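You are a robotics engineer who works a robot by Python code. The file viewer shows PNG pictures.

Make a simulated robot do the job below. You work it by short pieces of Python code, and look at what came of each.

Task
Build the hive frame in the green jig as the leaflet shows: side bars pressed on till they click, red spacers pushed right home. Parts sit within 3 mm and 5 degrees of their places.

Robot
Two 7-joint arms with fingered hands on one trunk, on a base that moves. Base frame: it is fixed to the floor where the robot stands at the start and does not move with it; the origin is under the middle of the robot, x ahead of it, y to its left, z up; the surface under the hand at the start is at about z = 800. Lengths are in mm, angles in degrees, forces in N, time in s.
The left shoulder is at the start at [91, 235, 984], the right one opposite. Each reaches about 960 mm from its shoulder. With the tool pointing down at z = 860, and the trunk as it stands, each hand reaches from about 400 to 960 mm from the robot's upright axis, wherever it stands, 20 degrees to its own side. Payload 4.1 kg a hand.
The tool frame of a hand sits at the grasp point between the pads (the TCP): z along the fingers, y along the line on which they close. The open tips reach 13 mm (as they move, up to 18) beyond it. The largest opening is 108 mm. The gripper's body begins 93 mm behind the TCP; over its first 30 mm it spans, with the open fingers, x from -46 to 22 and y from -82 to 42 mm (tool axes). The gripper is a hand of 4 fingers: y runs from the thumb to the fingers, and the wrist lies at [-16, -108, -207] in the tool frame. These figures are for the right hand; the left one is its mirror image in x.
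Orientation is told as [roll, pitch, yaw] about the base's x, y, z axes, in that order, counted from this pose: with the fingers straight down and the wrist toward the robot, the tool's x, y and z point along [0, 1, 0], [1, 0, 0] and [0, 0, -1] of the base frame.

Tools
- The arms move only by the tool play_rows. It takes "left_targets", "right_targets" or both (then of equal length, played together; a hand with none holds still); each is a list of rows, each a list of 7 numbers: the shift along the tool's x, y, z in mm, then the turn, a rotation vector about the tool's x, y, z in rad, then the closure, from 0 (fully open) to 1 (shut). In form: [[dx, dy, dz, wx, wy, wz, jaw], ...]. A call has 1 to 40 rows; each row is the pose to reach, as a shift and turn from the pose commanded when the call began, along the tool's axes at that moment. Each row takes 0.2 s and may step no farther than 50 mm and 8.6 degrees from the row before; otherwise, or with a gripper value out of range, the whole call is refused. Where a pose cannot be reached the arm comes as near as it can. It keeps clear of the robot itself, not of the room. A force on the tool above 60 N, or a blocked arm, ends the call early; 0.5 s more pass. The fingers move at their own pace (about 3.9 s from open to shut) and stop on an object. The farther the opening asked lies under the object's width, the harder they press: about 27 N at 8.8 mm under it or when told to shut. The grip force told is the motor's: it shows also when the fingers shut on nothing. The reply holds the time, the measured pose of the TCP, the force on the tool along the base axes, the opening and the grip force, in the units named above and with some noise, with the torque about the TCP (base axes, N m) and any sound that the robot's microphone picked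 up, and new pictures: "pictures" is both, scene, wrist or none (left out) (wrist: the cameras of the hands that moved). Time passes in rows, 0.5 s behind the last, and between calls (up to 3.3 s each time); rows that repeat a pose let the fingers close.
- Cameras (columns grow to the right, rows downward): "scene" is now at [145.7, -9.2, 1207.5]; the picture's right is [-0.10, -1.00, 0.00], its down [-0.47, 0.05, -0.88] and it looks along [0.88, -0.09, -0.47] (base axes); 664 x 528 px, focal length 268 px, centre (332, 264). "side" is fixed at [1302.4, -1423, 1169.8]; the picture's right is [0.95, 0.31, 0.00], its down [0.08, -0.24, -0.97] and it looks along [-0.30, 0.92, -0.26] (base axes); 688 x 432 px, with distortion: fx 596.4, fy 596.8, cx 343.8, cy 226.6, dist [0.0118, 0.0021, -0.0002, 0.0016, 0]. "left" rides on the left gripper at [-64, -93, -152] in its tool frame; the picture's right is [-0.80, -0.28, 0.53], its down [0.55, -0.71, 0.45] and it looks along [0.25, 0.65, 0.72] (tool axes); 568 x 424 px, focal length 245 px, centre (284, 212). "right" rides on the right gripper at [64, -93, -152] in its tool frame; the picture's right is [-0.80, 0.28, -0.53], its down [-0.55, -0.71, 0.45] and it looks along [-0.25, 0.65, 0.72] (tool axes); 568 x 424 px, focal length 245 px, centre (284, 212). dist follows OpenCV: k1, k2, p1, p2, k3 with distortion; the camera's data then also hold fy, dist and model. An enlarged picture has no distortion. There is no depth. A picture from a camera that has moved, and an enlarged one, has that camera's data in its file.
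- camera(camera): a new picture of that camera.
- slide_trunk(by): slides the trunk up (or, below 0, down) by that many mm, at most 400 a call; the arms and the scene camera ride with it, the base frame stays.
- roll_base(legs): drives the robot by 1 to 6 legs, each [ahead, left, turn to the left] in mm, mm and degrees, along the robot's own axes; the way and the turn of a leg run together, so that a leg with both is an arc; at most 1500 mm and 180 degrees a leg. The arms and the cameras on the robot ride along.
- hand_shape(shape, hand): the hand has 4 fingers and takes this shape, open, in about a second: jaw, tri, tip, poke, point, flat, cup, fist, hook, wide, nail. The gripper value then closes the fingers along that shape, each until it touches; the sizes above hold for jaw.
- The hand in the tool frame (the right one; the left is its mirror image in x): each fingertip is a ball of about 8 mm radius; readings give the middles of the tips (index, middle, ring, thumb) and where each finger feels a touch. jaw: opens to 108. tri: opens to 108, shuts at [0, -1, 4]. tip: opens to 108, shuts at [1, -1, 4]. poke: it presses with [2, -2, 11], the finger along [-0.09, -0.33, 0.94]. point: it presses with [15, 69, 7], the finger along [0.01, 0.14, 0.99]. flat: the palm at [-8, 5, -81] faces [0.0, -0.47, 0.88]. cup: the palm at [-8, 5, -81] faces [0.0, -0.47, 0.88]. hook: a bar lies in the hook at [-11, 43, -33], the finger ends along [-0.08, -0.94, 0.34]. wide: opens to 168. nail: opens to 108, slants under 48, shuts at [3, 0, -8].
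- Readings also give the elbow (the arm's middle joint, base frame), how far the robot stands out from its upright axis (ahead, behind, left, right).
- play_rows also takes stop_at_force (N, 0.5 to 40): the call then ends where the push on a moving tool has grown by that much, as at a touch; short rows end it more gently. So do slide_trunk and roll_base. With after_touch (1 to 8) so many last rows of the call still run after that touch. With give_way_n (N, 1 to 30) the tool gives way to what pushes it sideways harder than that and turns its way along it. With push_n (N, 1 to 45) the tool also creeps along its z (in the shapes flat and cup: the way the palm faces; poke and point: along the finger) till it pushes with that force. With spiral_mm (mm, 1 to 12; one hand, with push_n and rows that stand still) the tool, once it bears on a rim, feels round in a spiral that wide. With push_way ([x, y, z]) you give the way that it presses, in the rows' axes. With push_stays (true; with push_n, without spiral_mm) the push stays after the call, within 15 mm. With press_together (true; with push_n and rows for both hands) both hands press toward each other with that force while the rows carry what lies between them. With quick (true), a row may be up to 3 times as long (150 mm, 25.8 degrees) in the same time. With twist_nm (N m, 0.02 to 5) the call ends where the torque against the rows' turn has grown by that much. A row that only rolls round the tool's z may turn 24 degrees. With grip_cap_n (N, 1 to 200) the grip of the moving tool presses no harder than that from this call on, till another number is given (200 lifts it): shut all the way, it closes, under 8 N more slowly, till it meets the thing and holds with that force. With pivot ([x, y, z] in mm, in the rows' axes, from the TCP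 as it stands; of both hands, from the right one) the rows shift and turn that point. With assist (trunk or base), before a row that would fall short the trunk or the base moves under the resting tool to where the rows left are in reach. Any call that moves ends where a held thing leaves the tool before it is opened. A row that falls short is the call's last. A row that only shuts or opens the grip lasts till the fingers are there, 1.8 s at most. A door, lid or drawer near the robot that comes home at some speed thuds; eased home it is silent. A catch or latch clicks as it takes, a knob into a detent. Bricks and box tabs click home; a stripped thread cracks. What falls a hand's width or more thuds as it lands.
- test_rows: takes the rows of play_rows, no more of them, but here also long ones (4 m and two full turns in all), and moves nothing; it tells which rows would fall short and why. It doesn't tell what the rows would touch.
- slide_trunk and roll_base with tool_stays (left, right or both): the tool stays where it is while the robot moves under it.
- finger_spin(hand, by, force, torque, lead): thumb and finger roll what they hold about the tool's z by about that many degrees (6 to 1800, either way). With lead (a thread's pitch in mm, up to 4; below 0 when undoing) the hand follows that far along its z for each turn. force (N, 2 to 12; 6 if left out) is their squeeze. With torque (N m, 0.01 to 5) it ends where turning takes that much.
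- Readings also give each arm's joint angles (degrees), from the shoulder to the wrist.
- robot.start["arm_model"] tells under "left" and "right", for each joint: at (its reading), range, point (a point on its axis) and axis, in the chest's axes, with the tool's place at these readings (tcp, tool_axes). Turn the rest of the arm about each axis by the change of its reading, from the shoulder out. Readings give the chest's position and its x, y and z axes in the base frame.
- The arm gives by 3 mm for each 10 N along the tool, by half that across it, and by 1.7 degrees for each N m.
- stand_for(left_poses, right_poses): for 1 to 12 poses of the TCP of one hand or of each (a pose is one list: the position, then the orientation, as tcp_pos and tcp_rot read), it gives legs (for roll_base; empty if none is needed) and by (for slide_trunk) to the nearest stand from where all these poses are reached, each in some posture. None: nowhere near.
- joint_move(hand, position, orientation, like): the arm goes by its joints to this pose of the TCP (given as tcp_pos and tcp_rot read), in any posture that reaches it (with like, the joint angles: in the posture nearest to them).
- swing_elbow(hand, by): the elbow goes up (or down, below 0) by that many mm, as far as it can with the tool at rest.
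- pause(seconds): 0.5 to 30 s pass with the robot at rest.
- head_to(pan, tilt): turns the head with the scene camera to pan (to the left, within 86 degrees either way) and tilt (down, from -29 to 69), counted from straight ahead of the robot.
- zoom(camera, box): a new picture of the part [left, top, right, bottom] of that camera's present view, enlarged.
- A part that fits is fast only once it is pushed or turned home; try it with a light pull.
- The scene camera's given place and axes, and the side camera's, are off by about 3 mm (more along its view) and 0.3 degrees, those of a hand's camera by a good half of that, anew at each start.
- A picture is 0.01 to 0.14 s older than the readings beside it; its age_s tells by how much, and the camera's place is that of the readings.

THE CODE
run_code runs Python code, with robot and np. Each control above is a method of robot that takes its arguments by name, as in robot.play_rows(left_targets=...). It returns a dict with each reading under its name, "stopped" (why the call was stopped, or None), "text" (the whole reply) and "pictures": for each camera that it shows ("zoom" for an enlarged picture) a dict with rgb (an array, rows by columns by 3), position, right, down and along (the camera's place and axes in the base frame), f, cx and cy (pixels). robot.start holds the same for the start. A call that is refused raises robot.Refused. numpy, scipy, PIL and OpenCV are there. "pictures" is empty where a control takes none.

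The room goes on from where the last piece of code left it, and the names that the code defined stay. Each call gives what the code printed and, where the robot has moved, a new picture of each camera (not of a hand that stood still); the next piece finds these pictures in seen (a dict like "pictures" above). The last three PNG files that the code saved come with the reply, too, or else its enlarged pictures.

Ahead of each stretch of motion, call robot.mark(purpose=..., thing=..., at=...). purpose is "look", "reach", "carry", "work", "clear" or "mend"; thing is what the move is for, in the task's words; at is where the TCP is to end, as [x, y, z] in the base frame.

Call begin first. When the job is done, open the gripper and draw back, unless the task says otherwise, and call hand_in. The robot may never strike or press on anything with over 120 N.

Request:
begin()

```text
The code runs in /workdir/runs/start0.
t: 0.0
left_tcp_pos: [576.6, 201.7, 972.0]
left_tcp_rot: [0.0, 0.1, 0.1]
left_force: [-0.1, -0.2, -0.2]
left_moment: [0.0, 0.0, 0.03]
left_grip_width: 107.4
left_grip_force: 0.1
left_shape: jaw
left_fingertips: [[-9.5, 61.0, 3.4], [9.5, 62.3, 3.3], [28.0, 61.6, 0.6], [7.9, -61.6, 2.7]]
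left_joint angles: [74.3, 63.6, -36.9, 130.0, 73.5, -104.6, 74.1]
left_elbow: [364.1, 500.5, 1011.5]
right_tcp_pos: [606.7, -296.1, 1065.0]
right_tcp_rot: [-0.1, 0.1, 0.0]
right_force: [0.3, 0.1, -0.1]
right_moment: [0.01, 0.01, -0.02]
right_grip_width: 108.0
right_grip_force: 0.0
right_shape: jaw
right_fingertips: [[9.1, 60.6, 3.7], [-10.6, 61.5, 3.9], [-28.1, 62.2, -0.1], [-7.2, -60.4, 1.9]]
right_joint angles: [83.9, 71.8, -33.9, 91.0, -101.6, 101.2, -145.8]
right_elbow: [330.3, -522.5, 1076.9]
trunk travel left (down, up): [-475.0, 465.0]
robot x, y, heading: [2.0, 1.0, 0.0]
stands out: [688.0, 289.0, 580.0, 603.0]
chest position: [3.8, -0.3, 968.6]
chest axes: [[1.0, 0.0, -0.0041], [0.0, 1.0, 0.0003], [0.0041, -0.0003, 1.0]]
head pan, tilt: [-5.5, 27.7]
at 0 s; pictures: scene, right, left, side
```

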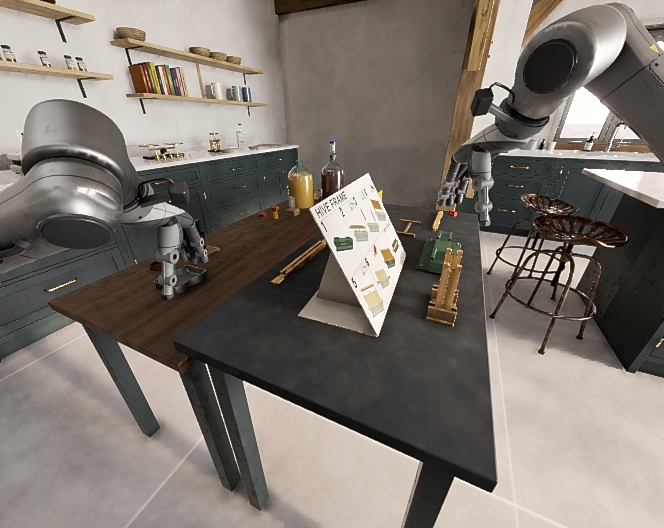

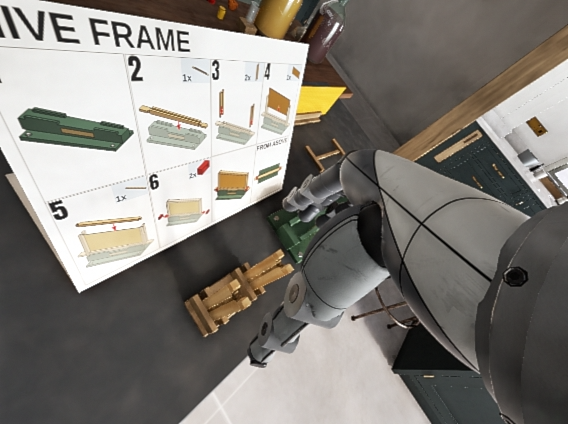

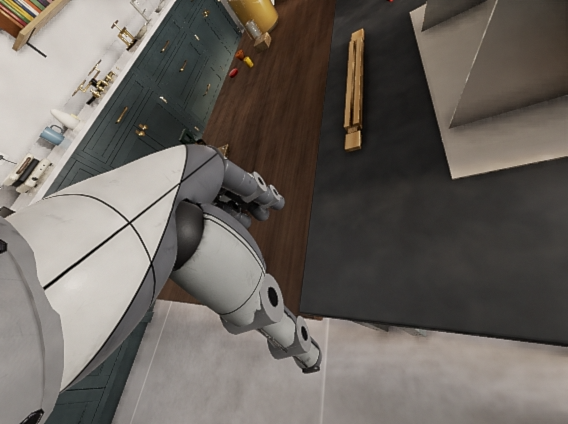

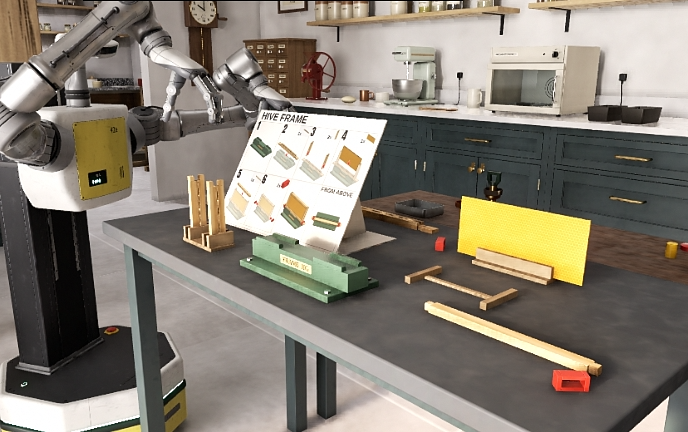

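```python
from PIL import Image
import cv2
def save(p,name):
    Image.fromarray(p['rgb']).save(name)
print(robot.start.keys())
print(robot.start['arm_model'])
z=robot.zoom(camera='side',box=[220,100,400,260]); save(z['pictures']['zoom'],'z1.png'); print({k:v for k,v in z['pictures']['zoom'].items() if k!='rgb'}, z['pictures']['zoom']['rgb'].shape)
z=robot.zoom(camera='right',box=[0,40,160,200]); save(z['pictures']['zoom'],'z2.png')
z=robot.zoom(camera='right',box=[130,40,310,200]); save(z['pictures']['zoom'],'z3.png')
```

```text
dict_keys(['stopped', 'text', 't', 'left_tcp_pos', 'left_tcp_rot', 'left_force', 'left_moment', 'left_grip_width', 'left_grip_force', 'left_shape', 'left_fingertips', 'left_joint angles', 'left_elbow', 'right_tcp_pos', 'right_tcp_rot', 'right_force', 'right_moment', 'right_grip_width', 'right_grip_force', 'right_shape', 'right_fingertips', 'right_joint angles', 'right_elbow', 'trunk travel left (down, up)', 'robot x, y, heading', 'stands out', 'chest position', 'chest axes', 'head pan, tilt', 'pictures', 'arm_model'])
{'left': {'at': [74.34, 63.59, -36.92, 130.02, 73.48, -104.56, 74.13], 'range': [[-66.0, 170.0], [-23.0, 147.0], [-147.0, 147.0], [2.0, 144.0], [-164.0, 164.0], [-115.0, 115.0], [-172.0, 172.0]], 'point': [[66.1, 166.0, 0.5], [86.9, 234.9, 15.7], [163.2, 320.7, 20.2], [361.1, 502.3, 46.4], [396.0, 410.1, 95.7], [458.8, 218.9, 214.7], [492.2, 218.9, 171.0]], 'axis': [[0.0012, -0.9554, -0.2952], [0.2662, -0.2842, 0.9211], [-0.6638, -0.7469, -0.0386], [0.3988, -0.3098, -0.8631], [-0.0576, 0.9309, -0.3607], [-0.764, -0.2737, -0.5843], [-0.6075, 0.0001, 0.7943]], 'slides': [False, False, False, False, False, False, False], 'tcp': [568.4, 202.7, 8.6], 'tool_axes': [[-0.0001, 1.0, -0.0002], [1.0, 0.0001, 0.0071], [0.0071, -0.0002, -1.0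]]}, 'right': {'at': [83.94, 71.85, -33.86, 90.97, -101.64, 101.16, -145.83], 'range': [[-66.0, 170.0], [-23.0, 147.0], [-147.0, 147.0], [2.0, 144.0], [-164.0, 164.0], [-115.0, 115.0], [-172.0, 172.0]], 'point': [[66.1, -165.3, 0.6], [87.6, -233.2, 19.3], [153.6, -324.8, 40.6], [324.5, -521.5, 110.8], [398.6, -488.1, 185.3], [487.8, -310.4, 308.2], [521.2, -310.4, 264.5]], 'axis': [[-0.0012, -0.9552, 0.2958], [-0.1017, -0.2942, -0.9503], [0.5744, -0.7973, 0.1853], [-0.6178, -0.2738, 0.7372], [0.5272, 0.5514, 0.6466], [-0.4468, 0.8271, -0.3411], [0.6072, 0.0003, -0.7946]], 'slides': [False, False, False, False, False, False, False], 'tcp': [597.4, -294.1, 101.9], 'tool_axes': [[-0.0006, 1.0, 0.0], [1.0, 0.0006, 0.0067], [0.0067, 0.0, -1.0]]}}
{'position': array([ 1302.4, -1423. ,  1169.8]), 'right': array([0.9517, 0.3071, 0.    ]), 'down': array([ 0.0785, -0.2433, -0.9668]), 'along': array([-0.2969,  0.9201, -0.2557]), 'f': 1616.2, 'cx': 435.6, 'cy': 342.7, 'age_s': 0.059} (433, 688, 3)
at 0 s; pictures: z1.png, z2.png, z3.png
```

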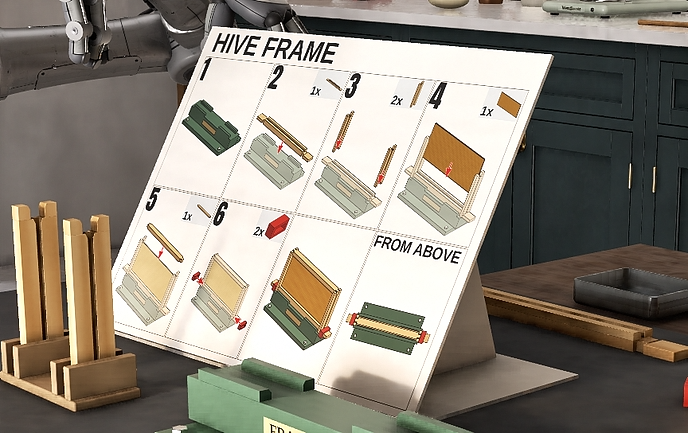

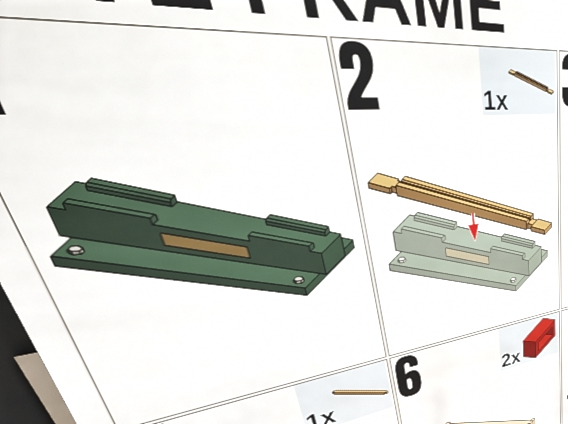

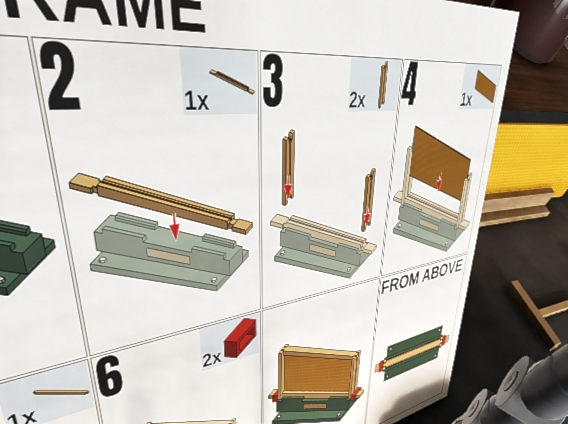

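```python
def zoom(cam,box,name=None,up=1.6):
    z=robot.zoom(camera=cam,box=[int(b) for b in box])['pictures']['zoom']
    if name:
        im=Image.fromarray(z['rgb'])
        if up!=1: im=im.resize((int(im.width*up),int(im.height*up)),Image.LANCZOS)
        im.save(name)
    return z
zoom('right',[130,85,215,150],'z1.png')
zoom('right',[200,60,300,150],'z2.png')
zoom('right',[60,180,165,275],'z3.png')
```

```text
at 0 s; pictures: z1.png, z2.png, z3.png
```

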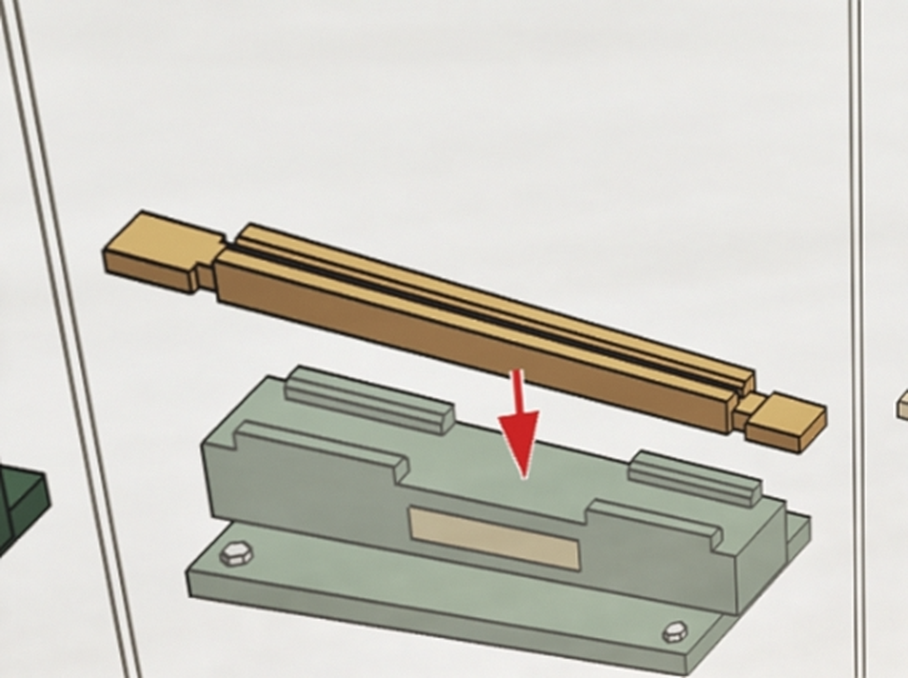

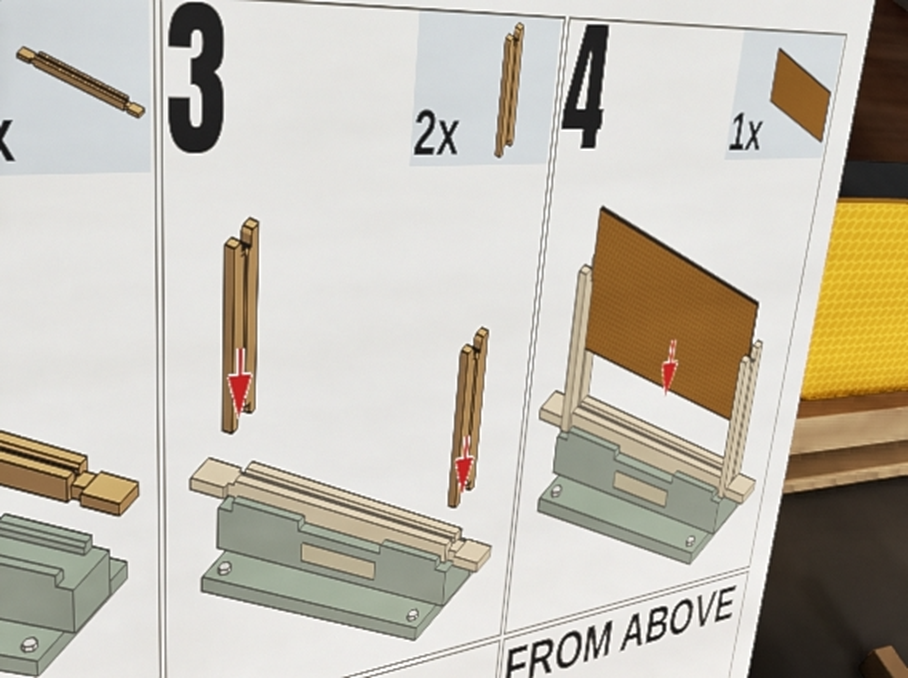

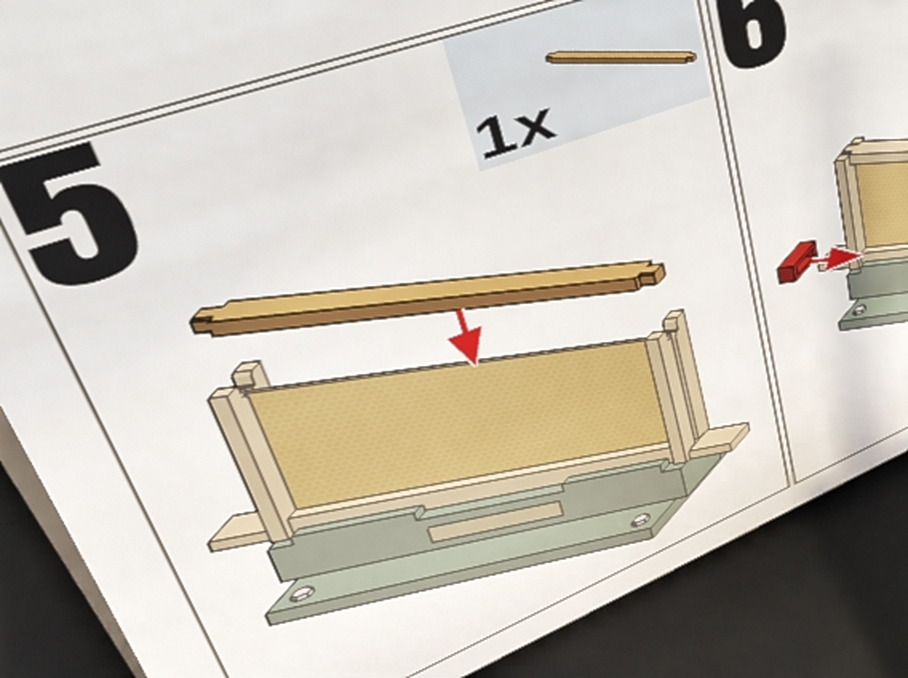

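```python
zoom('right',[145,155,225,235],'z1.png')
zoom('right',[205,145,295,210],'z2.png')
zoom('side',[270,180,360,240],'z3.png')
```

```text
at 0 s; pictures: z1.png, z2.png, z3.png
```

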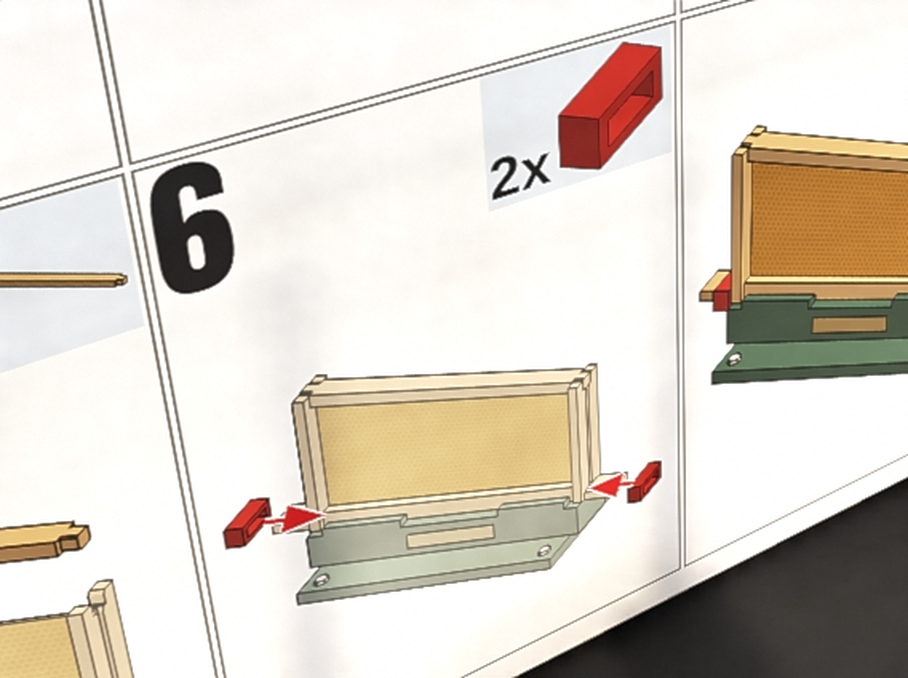

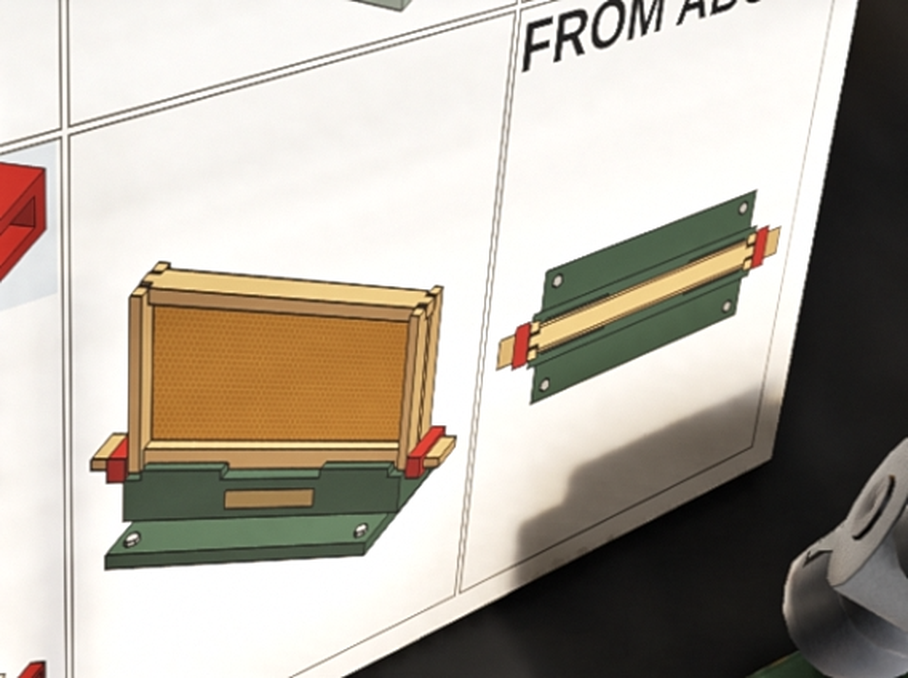

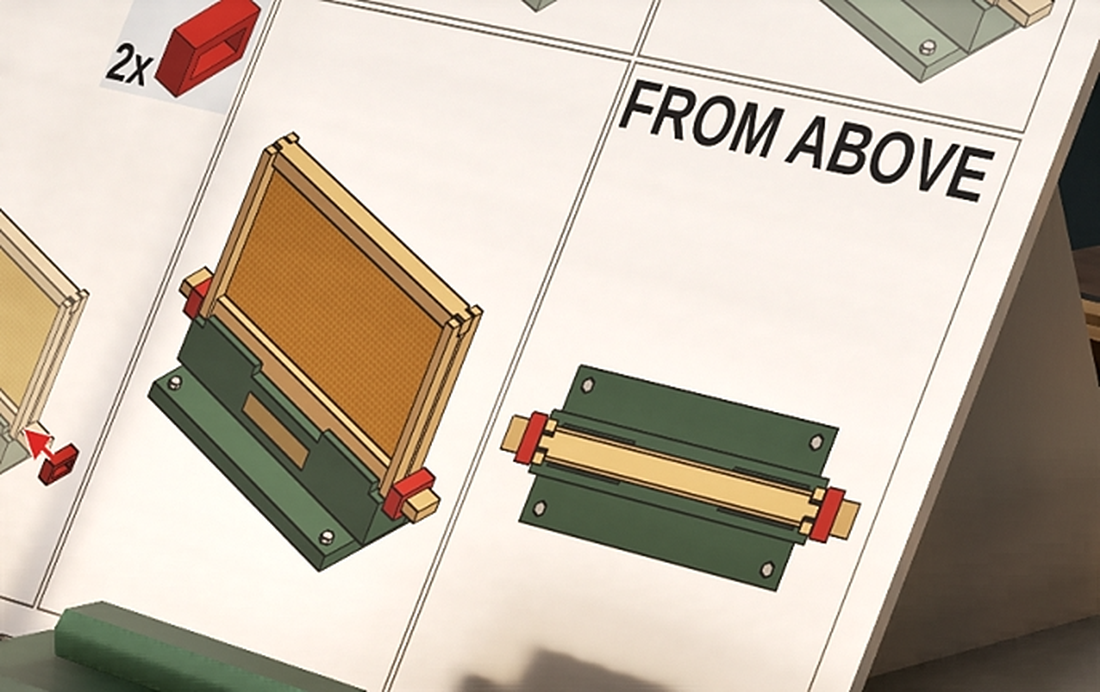

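```python
zoom('side',[150,165,290,260],'z1.png')
zoom('side',[230,220,390,315],'z2.png')
zoom('side',[390,180,610,320],'z3.png')
```

```text
at 0 s; pictures: z1.png, z2.png, z3.png
```

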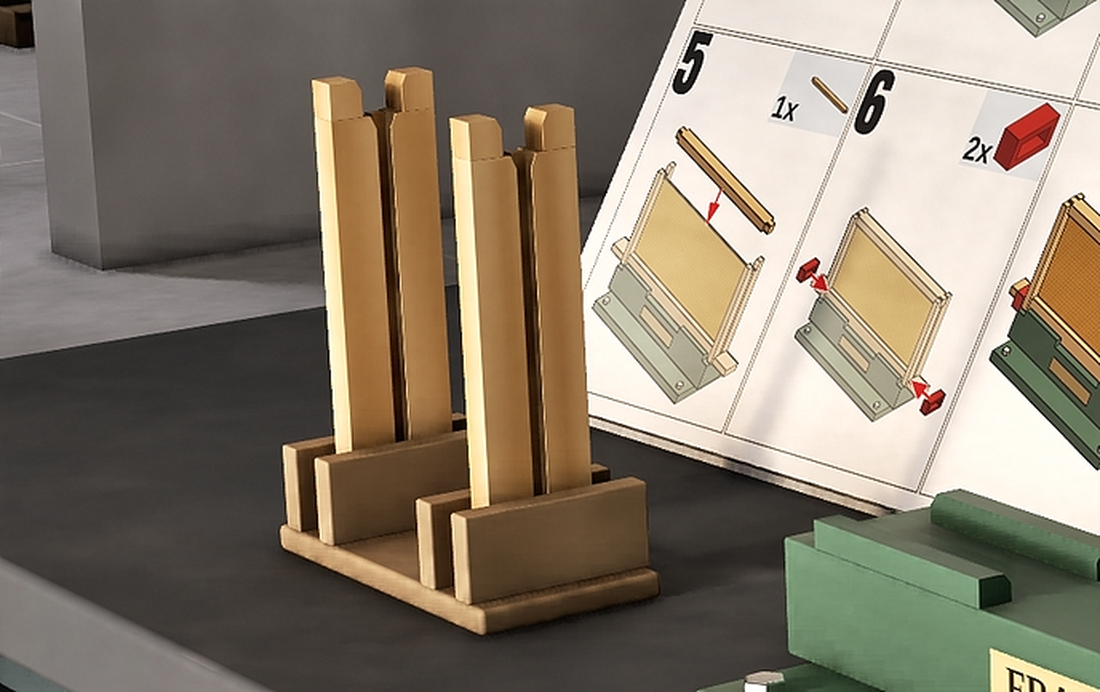

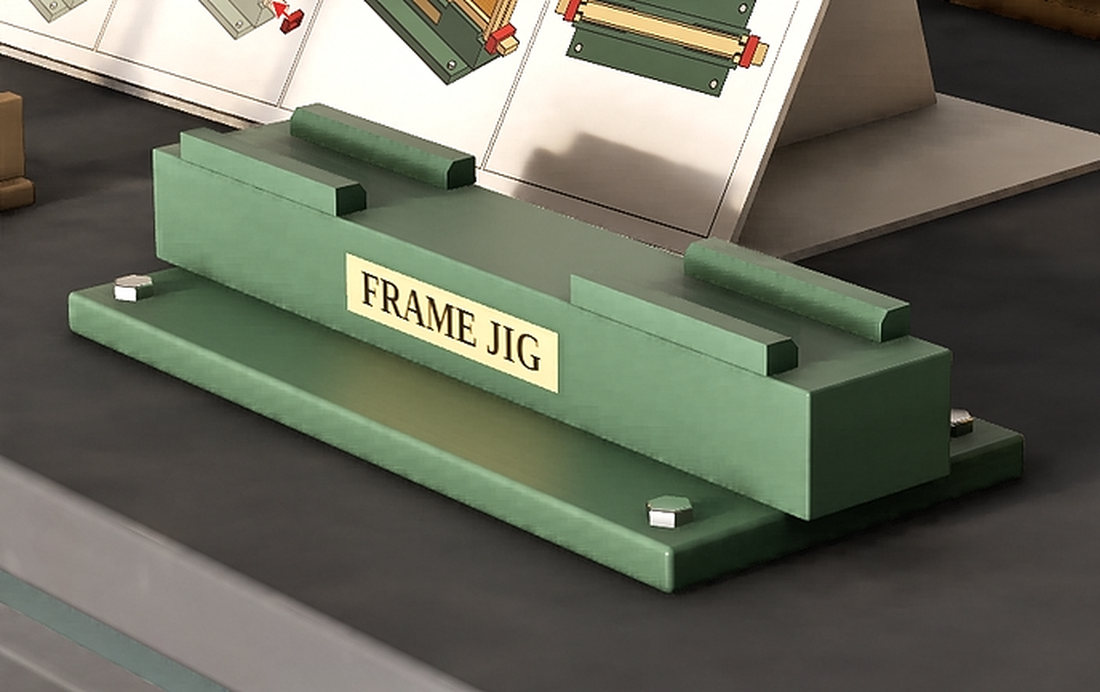

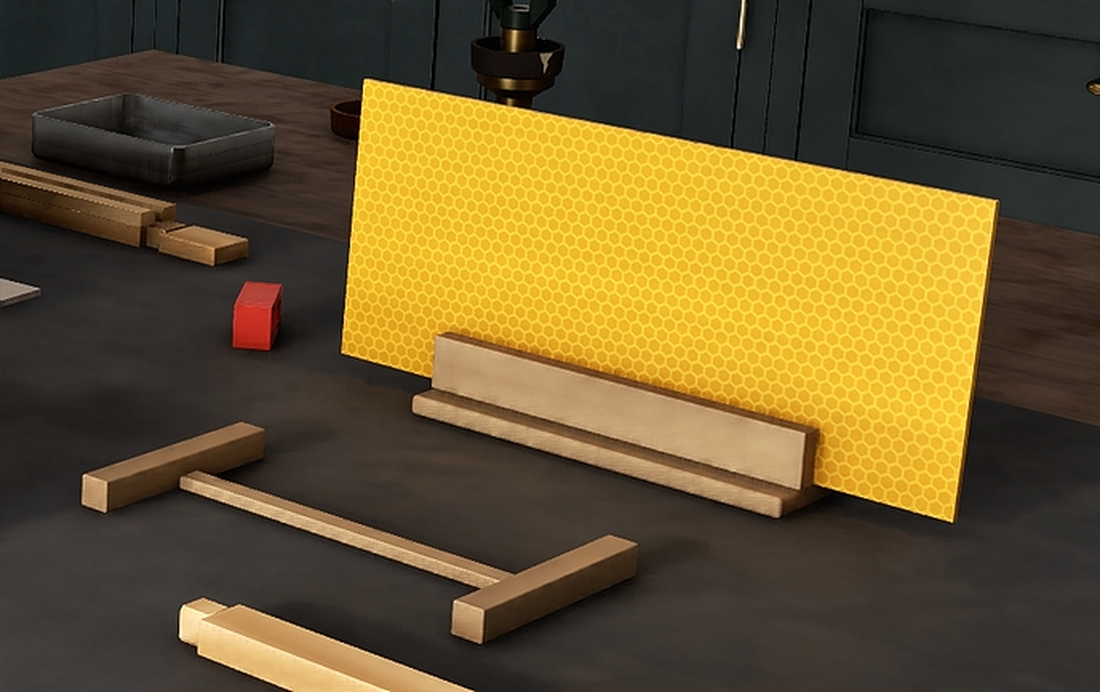

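```python
zoom('side',[410,285,620,405],'z1.png')
zoom('left',[300,10,420,165],'z2.png')
zoom('scene',[380,190,500,340],'z3.png')
```

```text
at 0 s; pictures: z1.png, z2.png, z3.png
```

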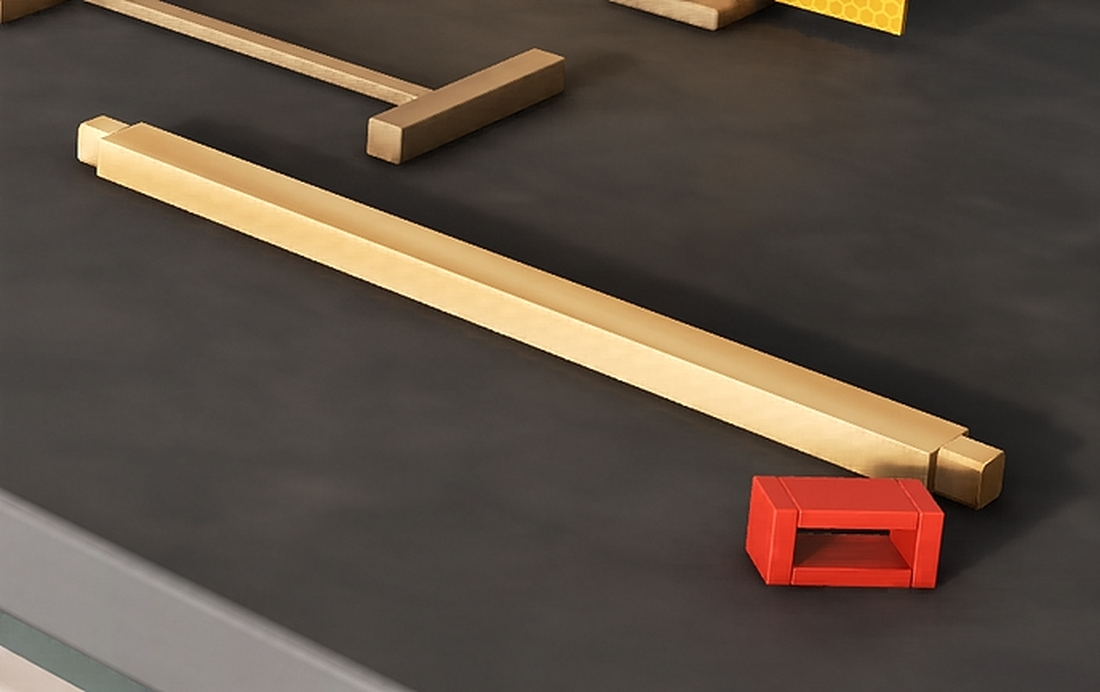

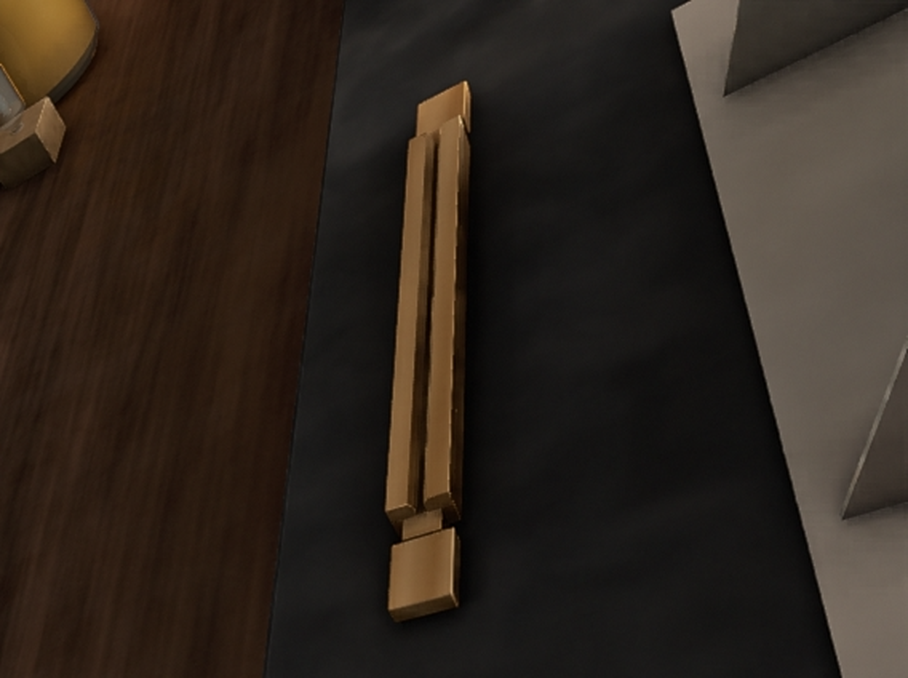

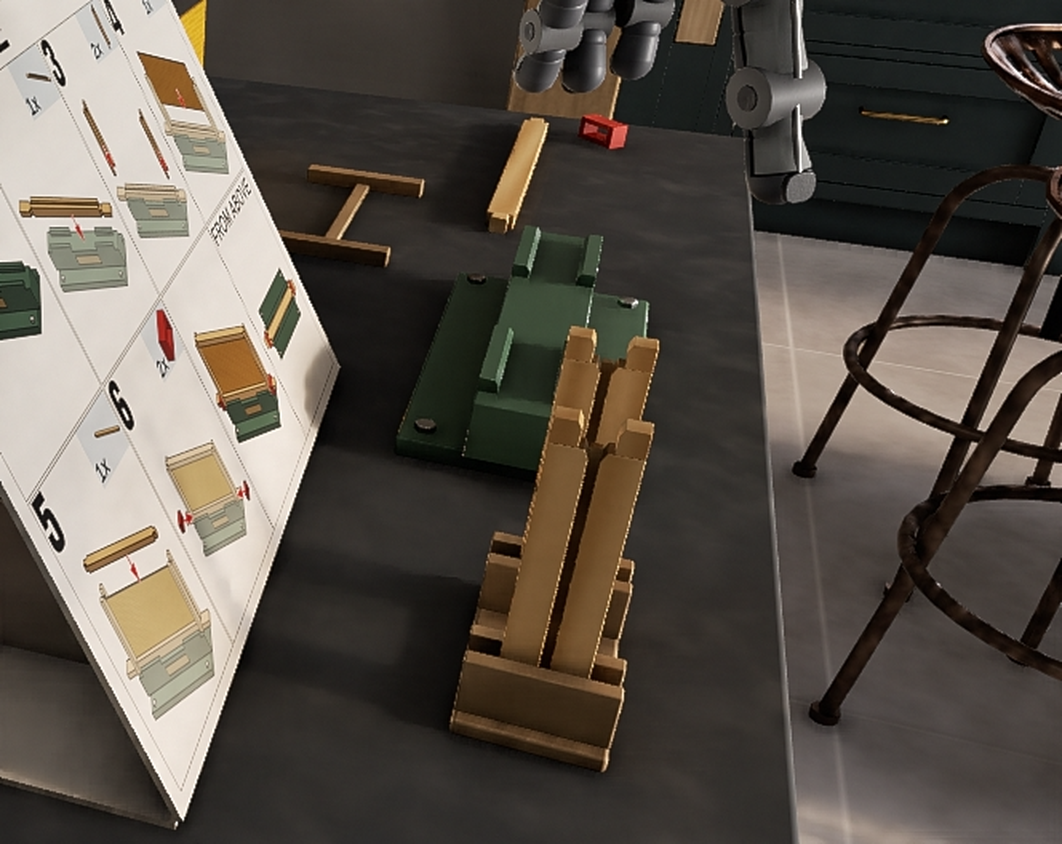

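```python
np.set_printoptions(precision=1,suppress=True,linewidth=160)
P0=robot.start['pictures']
for k,v in P0.items(): print(k,{a:b for a,b in v.items() if a!='rgb'})
def ray(p,u,v):
    if 'dist' in p and p['dist'] is not None:
        K=np.array([[p['f'],0,p['cx']],[0,p.get('fy',p['f']),p['cy']],[0,0,1]])
        x,y=cv2.undistortPoints(np.array([[[u,v]]],float),K,np.array(p['dist'],float))[0,0]
    else:
        x=(u-p['cx'])/p['f']; y=(v-p['cy'])/p['f']
    d=x*np.array(p['right'])+y*np.array(p['down'])+np.array(p['along'])
    return np.array(p['position'],float),d/np.linalg.norm(d)
def onz(p,u,v,z):
    o,d=ray(p,u,v); return o+d*(z-o[2])/d[2]
def tri(*obs):
    A=np.zeros((3,3));b=np.zeros(3);rs=[]
    for p,u,v in obs:
        o,d=ray(p,u,v);M=np.eye(3)-np.outer(d,d);A+=M;b+=M@o;rs.append((o,M))
    x=np.linalg.solve(A,b)
    return x,[round(float(np.linalg.norm(M@(x-o))),1) for o,M in rs]
def proj(p,X):
    X=np.atleast_2d(np.array(X,float))-np.array(p['position'])
    z=X@np.array(p['along']); x=X@np.array(p['right'])/z; y=X@np.array(p['down'])/z
    if 'dist' in p and p['dist'] is not None:
        k1,k2,p1,p2,k3=p['dist']; r2=x*x+y*y; c=1+k1*r2+k2*r2**2+k3*r2**3
        x,y=x*c+2*p1*x*y+p2*(r2+2*x*x), y*c+p1*(r2+2*y*y)+2*p2*x*y
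    return np.stack([p['f']*x+p['cx'],p.get('fy',p['f'])*y+p['cy']],1)
sc,sd=P0['scene'],P0['side']
print('table corner',tri((sc,496,484),(sd,103,222)))
for n,(u,v) in dict(c1=(496,484),c2=(174,338),c3=(478,215),brown1=(48,301),brown2=(180,366)).items(): print(n,onz(sc,u,v,800))
for n,(u,v) in dict(corner=(103,222),edge=(490,432),edgeR=(688,345),edgeR2=(620,425),back=(688,268),jigFL=(240,267),jigFR=(327,304),jigBR=(379,287),rack=(210,252),bb1=(425,311),bb2=(598,377),sp1=(571,392),sp2=(439,251),sheetL=(457,253),sheetR=(582,286),leafR=(338,256),topR=(433,234)).items(): print(n,onz(sd,u,v,800))
lf=P0['left']
print(onz(lf,353,149,800),onz(lf,358,30,800))
```

```text
scene {'position': array([ 145.7,   -9.2, 1207.5]), 'right': array([-0.1, -1. ,  0. ]), 'down': array([-0.5,  0. , -0.9]), 'along': array([ 0.9, -0.1, -0.5]), 'f': 267.7, 'cx': 332.0, 'cy': 264.0, 'age_s': 0.026}
right {'position': array([ 512.9, -230.5, 1216.7]), 'right': array([ 0.3, -0.8,  0.5]), 'down': array([-0.7, -0.5, -0.4]), 'along': array([ 0.6, -0.2, -0.7]), 'f': 245.0, 'cx': 284.0, 'cy': 212.0, 'age_s': 0.021}
left {'position': array([ 484.3,  137.3, 1125.2]), 'right': array([-0.3, -0.8, -0.5]), 'down': array([-0.7,  0.6, -0.4]), 'along': array([ 0.6,  0.2, -0.7]), 'f': 245.0, 'cx': 284.0, 'cy': 212.0, 'age_s': 0.028}
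side {'position': array([ 1302.4, -1423. ,  1169.8]), 'right': array([1. , 0.3, 0. ]), 'down': array([ 0.1, -0.2, -1. ]), 'along': array([-0.3,  0.9, -0.3]), 'f': 596.4, 'cx': 343.8, 'cy': 226.6, 'fy': 596.8, 'dist': array([ 0.,  0., -0.,  0.,  0.]), 'model': 'radial', 'age_s': 0.059}
table corner (array([ 292.2, -235.5,  800.7]), [3.3, 3.3])
c1 [ 295.  -233.7  800. ]
c2 [607.6 285.2 800. ]
c3 [1358.9 -855.4  800. ]
brown1 [778.8 665.1 800. ]
brown2 [528.8 242.5 800. ]
corner [ 287.  -234.5  800. ]
edge [1278.7 -849.3  800. ]
edgeR [1521.  -554.7  800. ]
edgeR2 [1409.7 -792.6  800. ]
back [1593.7 -185.1  800. ]
jigFL [ 775.8 -444.1  800. ]
jigFR [ 998.1 -569.2  800. ]
jigBR [1058.9 -467.3  800. ]
rack [ 670.6 -375.6  800. ]
bb1 [1155.  -548.8  800. ]
bb2 [1396.2 -688.9  800. ]
sp1 [1363.  -737.2  800. ]
sp2 [1124.6 -221.5  800. ]
sheetL [1162.3 -224.1  800. ]
sheetR [1396.5 -352.3  800. ]
leafR [ 933.9 -319.5  800. ]
topR [1090.   -92.7  800. ]
[807.3  87.3 800. ] [1127.5  -99.3  800. ]
at 0 s; pictures: none, as the robot has not moved
```

```python
za=zoom('side',[0,90,420,432],'z1.png')
zb=zoom('scene',[440,140,664,400],'z2.png')
zc=zoom('scene',[240,160,420,345],'z3.png')
for n,(u,v) in dict(s1=(541,352),s2=(493,317),s3=(579,338),s4=(489,274),isl=(630,372),isl2=(597,322)).items(): print(n,onz(sc,u,v,0))
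```

```text
s1 [ 1182.  -1358.1     0. ]
s2 [ 1515.  -1276.4     0. ]
s3 [ 1267.4 -1689.1     0. ]
s4 [ 2086.7 -1616.9     0. ]
isl [ 1001.2 -1729.8     0. ]
isl2 [ 1396.3 -1951.1     0. ]
at 0 s; pictures: z1.png, z2.png, z3.png
```

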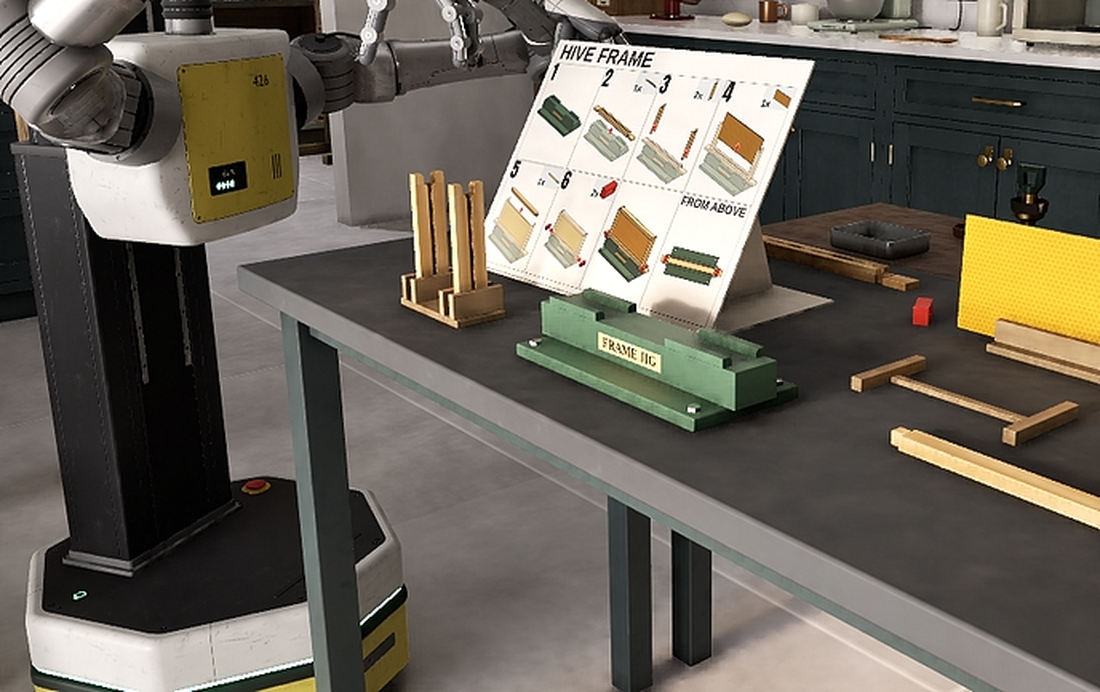

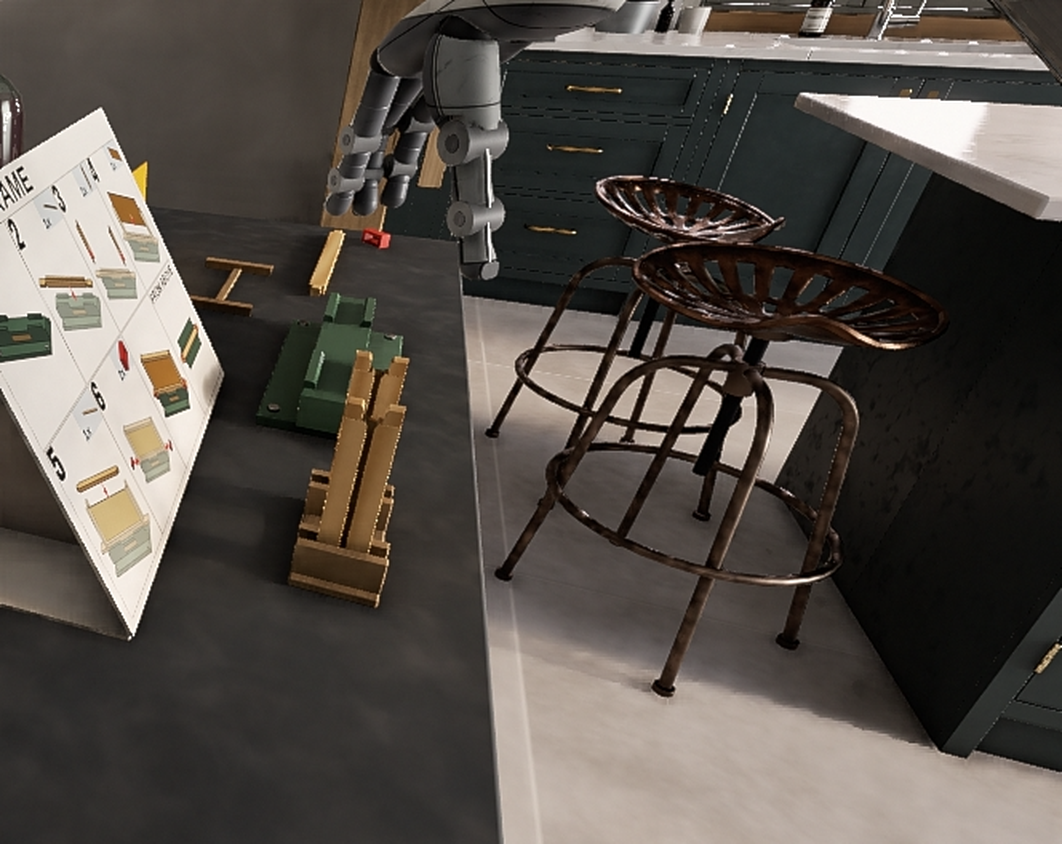

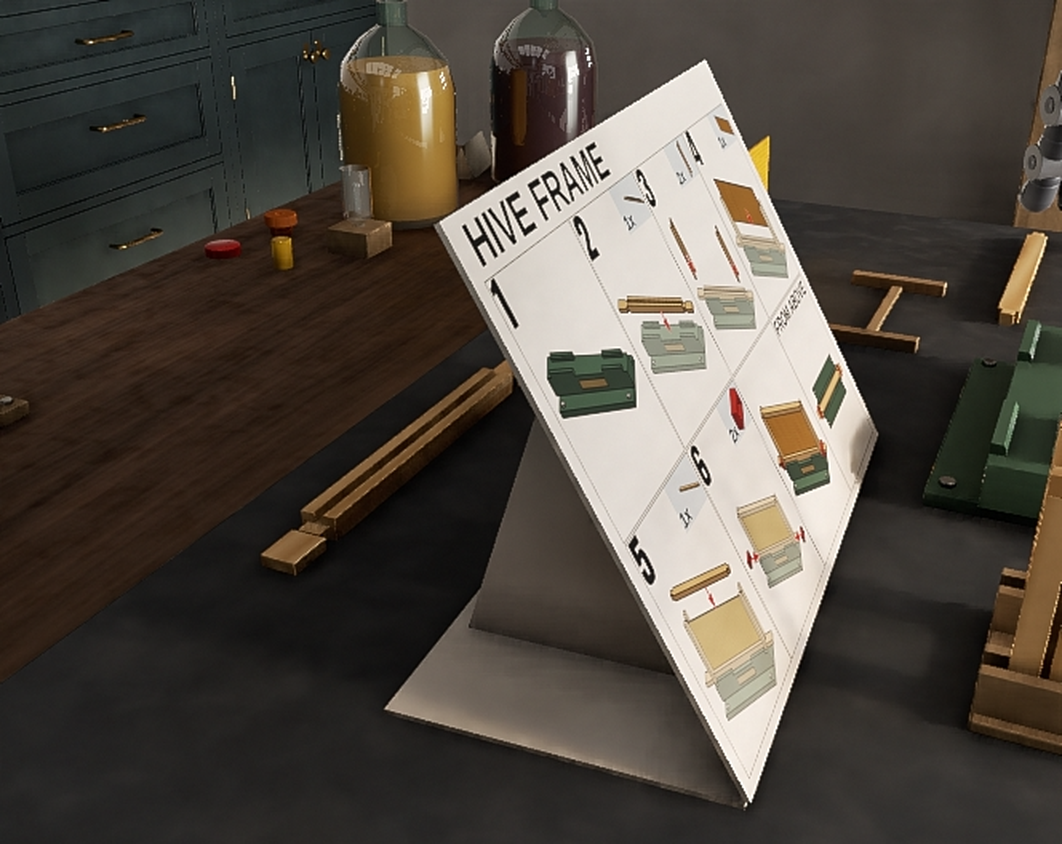

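```python
def scaled(z,up):
    z=dict(z); im=Image.fromarray(z['rgb']); W,H=int(im.width*up),int(im.height*up)
    M=np.array([[up,0,(up-1)/2],[0,up,(up-1)/2]],float)
    z['rgb']=cv2.warpAffine(z['rgb'],M,(W,H),flags=cv2.INTER_CUBIC)
    for k in ('f','cx','cy','fy'):
        if k in z: z[k]=z[k]*up
    return z
def zoom(cam,box,name=None,up=1.6):
    z=scaled(robot.zoom(camera=cam,box=[int(round(b)) for b in box])['pictures']['zoom'],up)
    z['cam']=cam
    if name: save(z,name)
    return z
za,zb,zc=[scaled(z,1.6) for z in (za,zb,zc)]
TH=np.radians(-31.0); O=np.array([290,-235,0.])
def Rz(a): c,s=np.cos(a),np.sin(a); return np.array([[c,-s,0],[s,c,0],[0,0,1]])
def toT(X): return (np.array(X)-O)@Rz(TH)
def frT(U): return np.array(U,float)@Rz(TH).T+O
def T2(n,*obs):
    x,r=tri(*obs); print(n,x,toT(x),r); return x
T2('leafTL',(za,557,41),(zc,440,220))
T2('leafTR',(za,812,60),(zc,706,60))
T2('leafBR',(za,711,329),(zc,877,433))
for n,(u,v) in dict(BL=(748,804),footBL=(385,711),tb1=(262,566),tb2=(296,575)).items(): print(n,onz(zc,u,v,800),toT(onz(zc,u,v,800)))
print('footBR',toT(onz(za,833,302,800)))
for n,(u,v) in dict(s1=(664,692),s2=(503,578),isl=(955,757),isl2=(1060,770)).items(): print(n,toT(onz(zb,u,v,0)))
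print('isl top',toT(onz(zb,797,97,930)),toT(onz(zb,1045,200,930)))
print('leg',toT(onz(za,690,665,0)),toT(onz(sc,261,510,0)),toT(onz(sc,230,490,0)))
j1=zoom('side',[230,220,330,283],'z1.png')
j2=zoom('side',[290,245,390,308],'z2.png')
j3=zoom('scene',[405,222,475,278],'z3.png')
```

```text
leafTL [ 623.4  -15.7 1068.4] [ 172.8  359.7 1068.4] [1.3, 1.3]
leafTR [1000.1 -205.4 1067.5] [ 593.4  391.1 1067.5] [0.3, 0.3]
leafBR [ 933.5 -335.6  811.6] [603.4 245.2 811.6] [1.2, 1.2]
BL [ 571.4 -149.   800. ] [196.9 218.7 800. ]
footBL [657.1  22.7 800. ] [181.9 409.9 800. ]
tb1 [807.  101.3 800. ] [270.  554.5 800. ]
tb2 [794.4  79.3 800. ] [270.5 529.2 800. ]
footBR [585.3 438.8 800. ]
s1 [1334.8 -503.9    0. ]
s2 [1571.9 -253.9    0. ]
isl [1373.  -916.7    0. ]
isl2 [ 1413.2 -1061.3     0. ]
isl top [2138.1 -574.6  930. ] [1265.3 -595.5  930. ]
leg [ 59.1 658.    0. ] [ 38.6 528.9   0. ] [ 35.6 670.1   0. ]
at 0 s; pictures: z1.png, z2.png, z3.png
```

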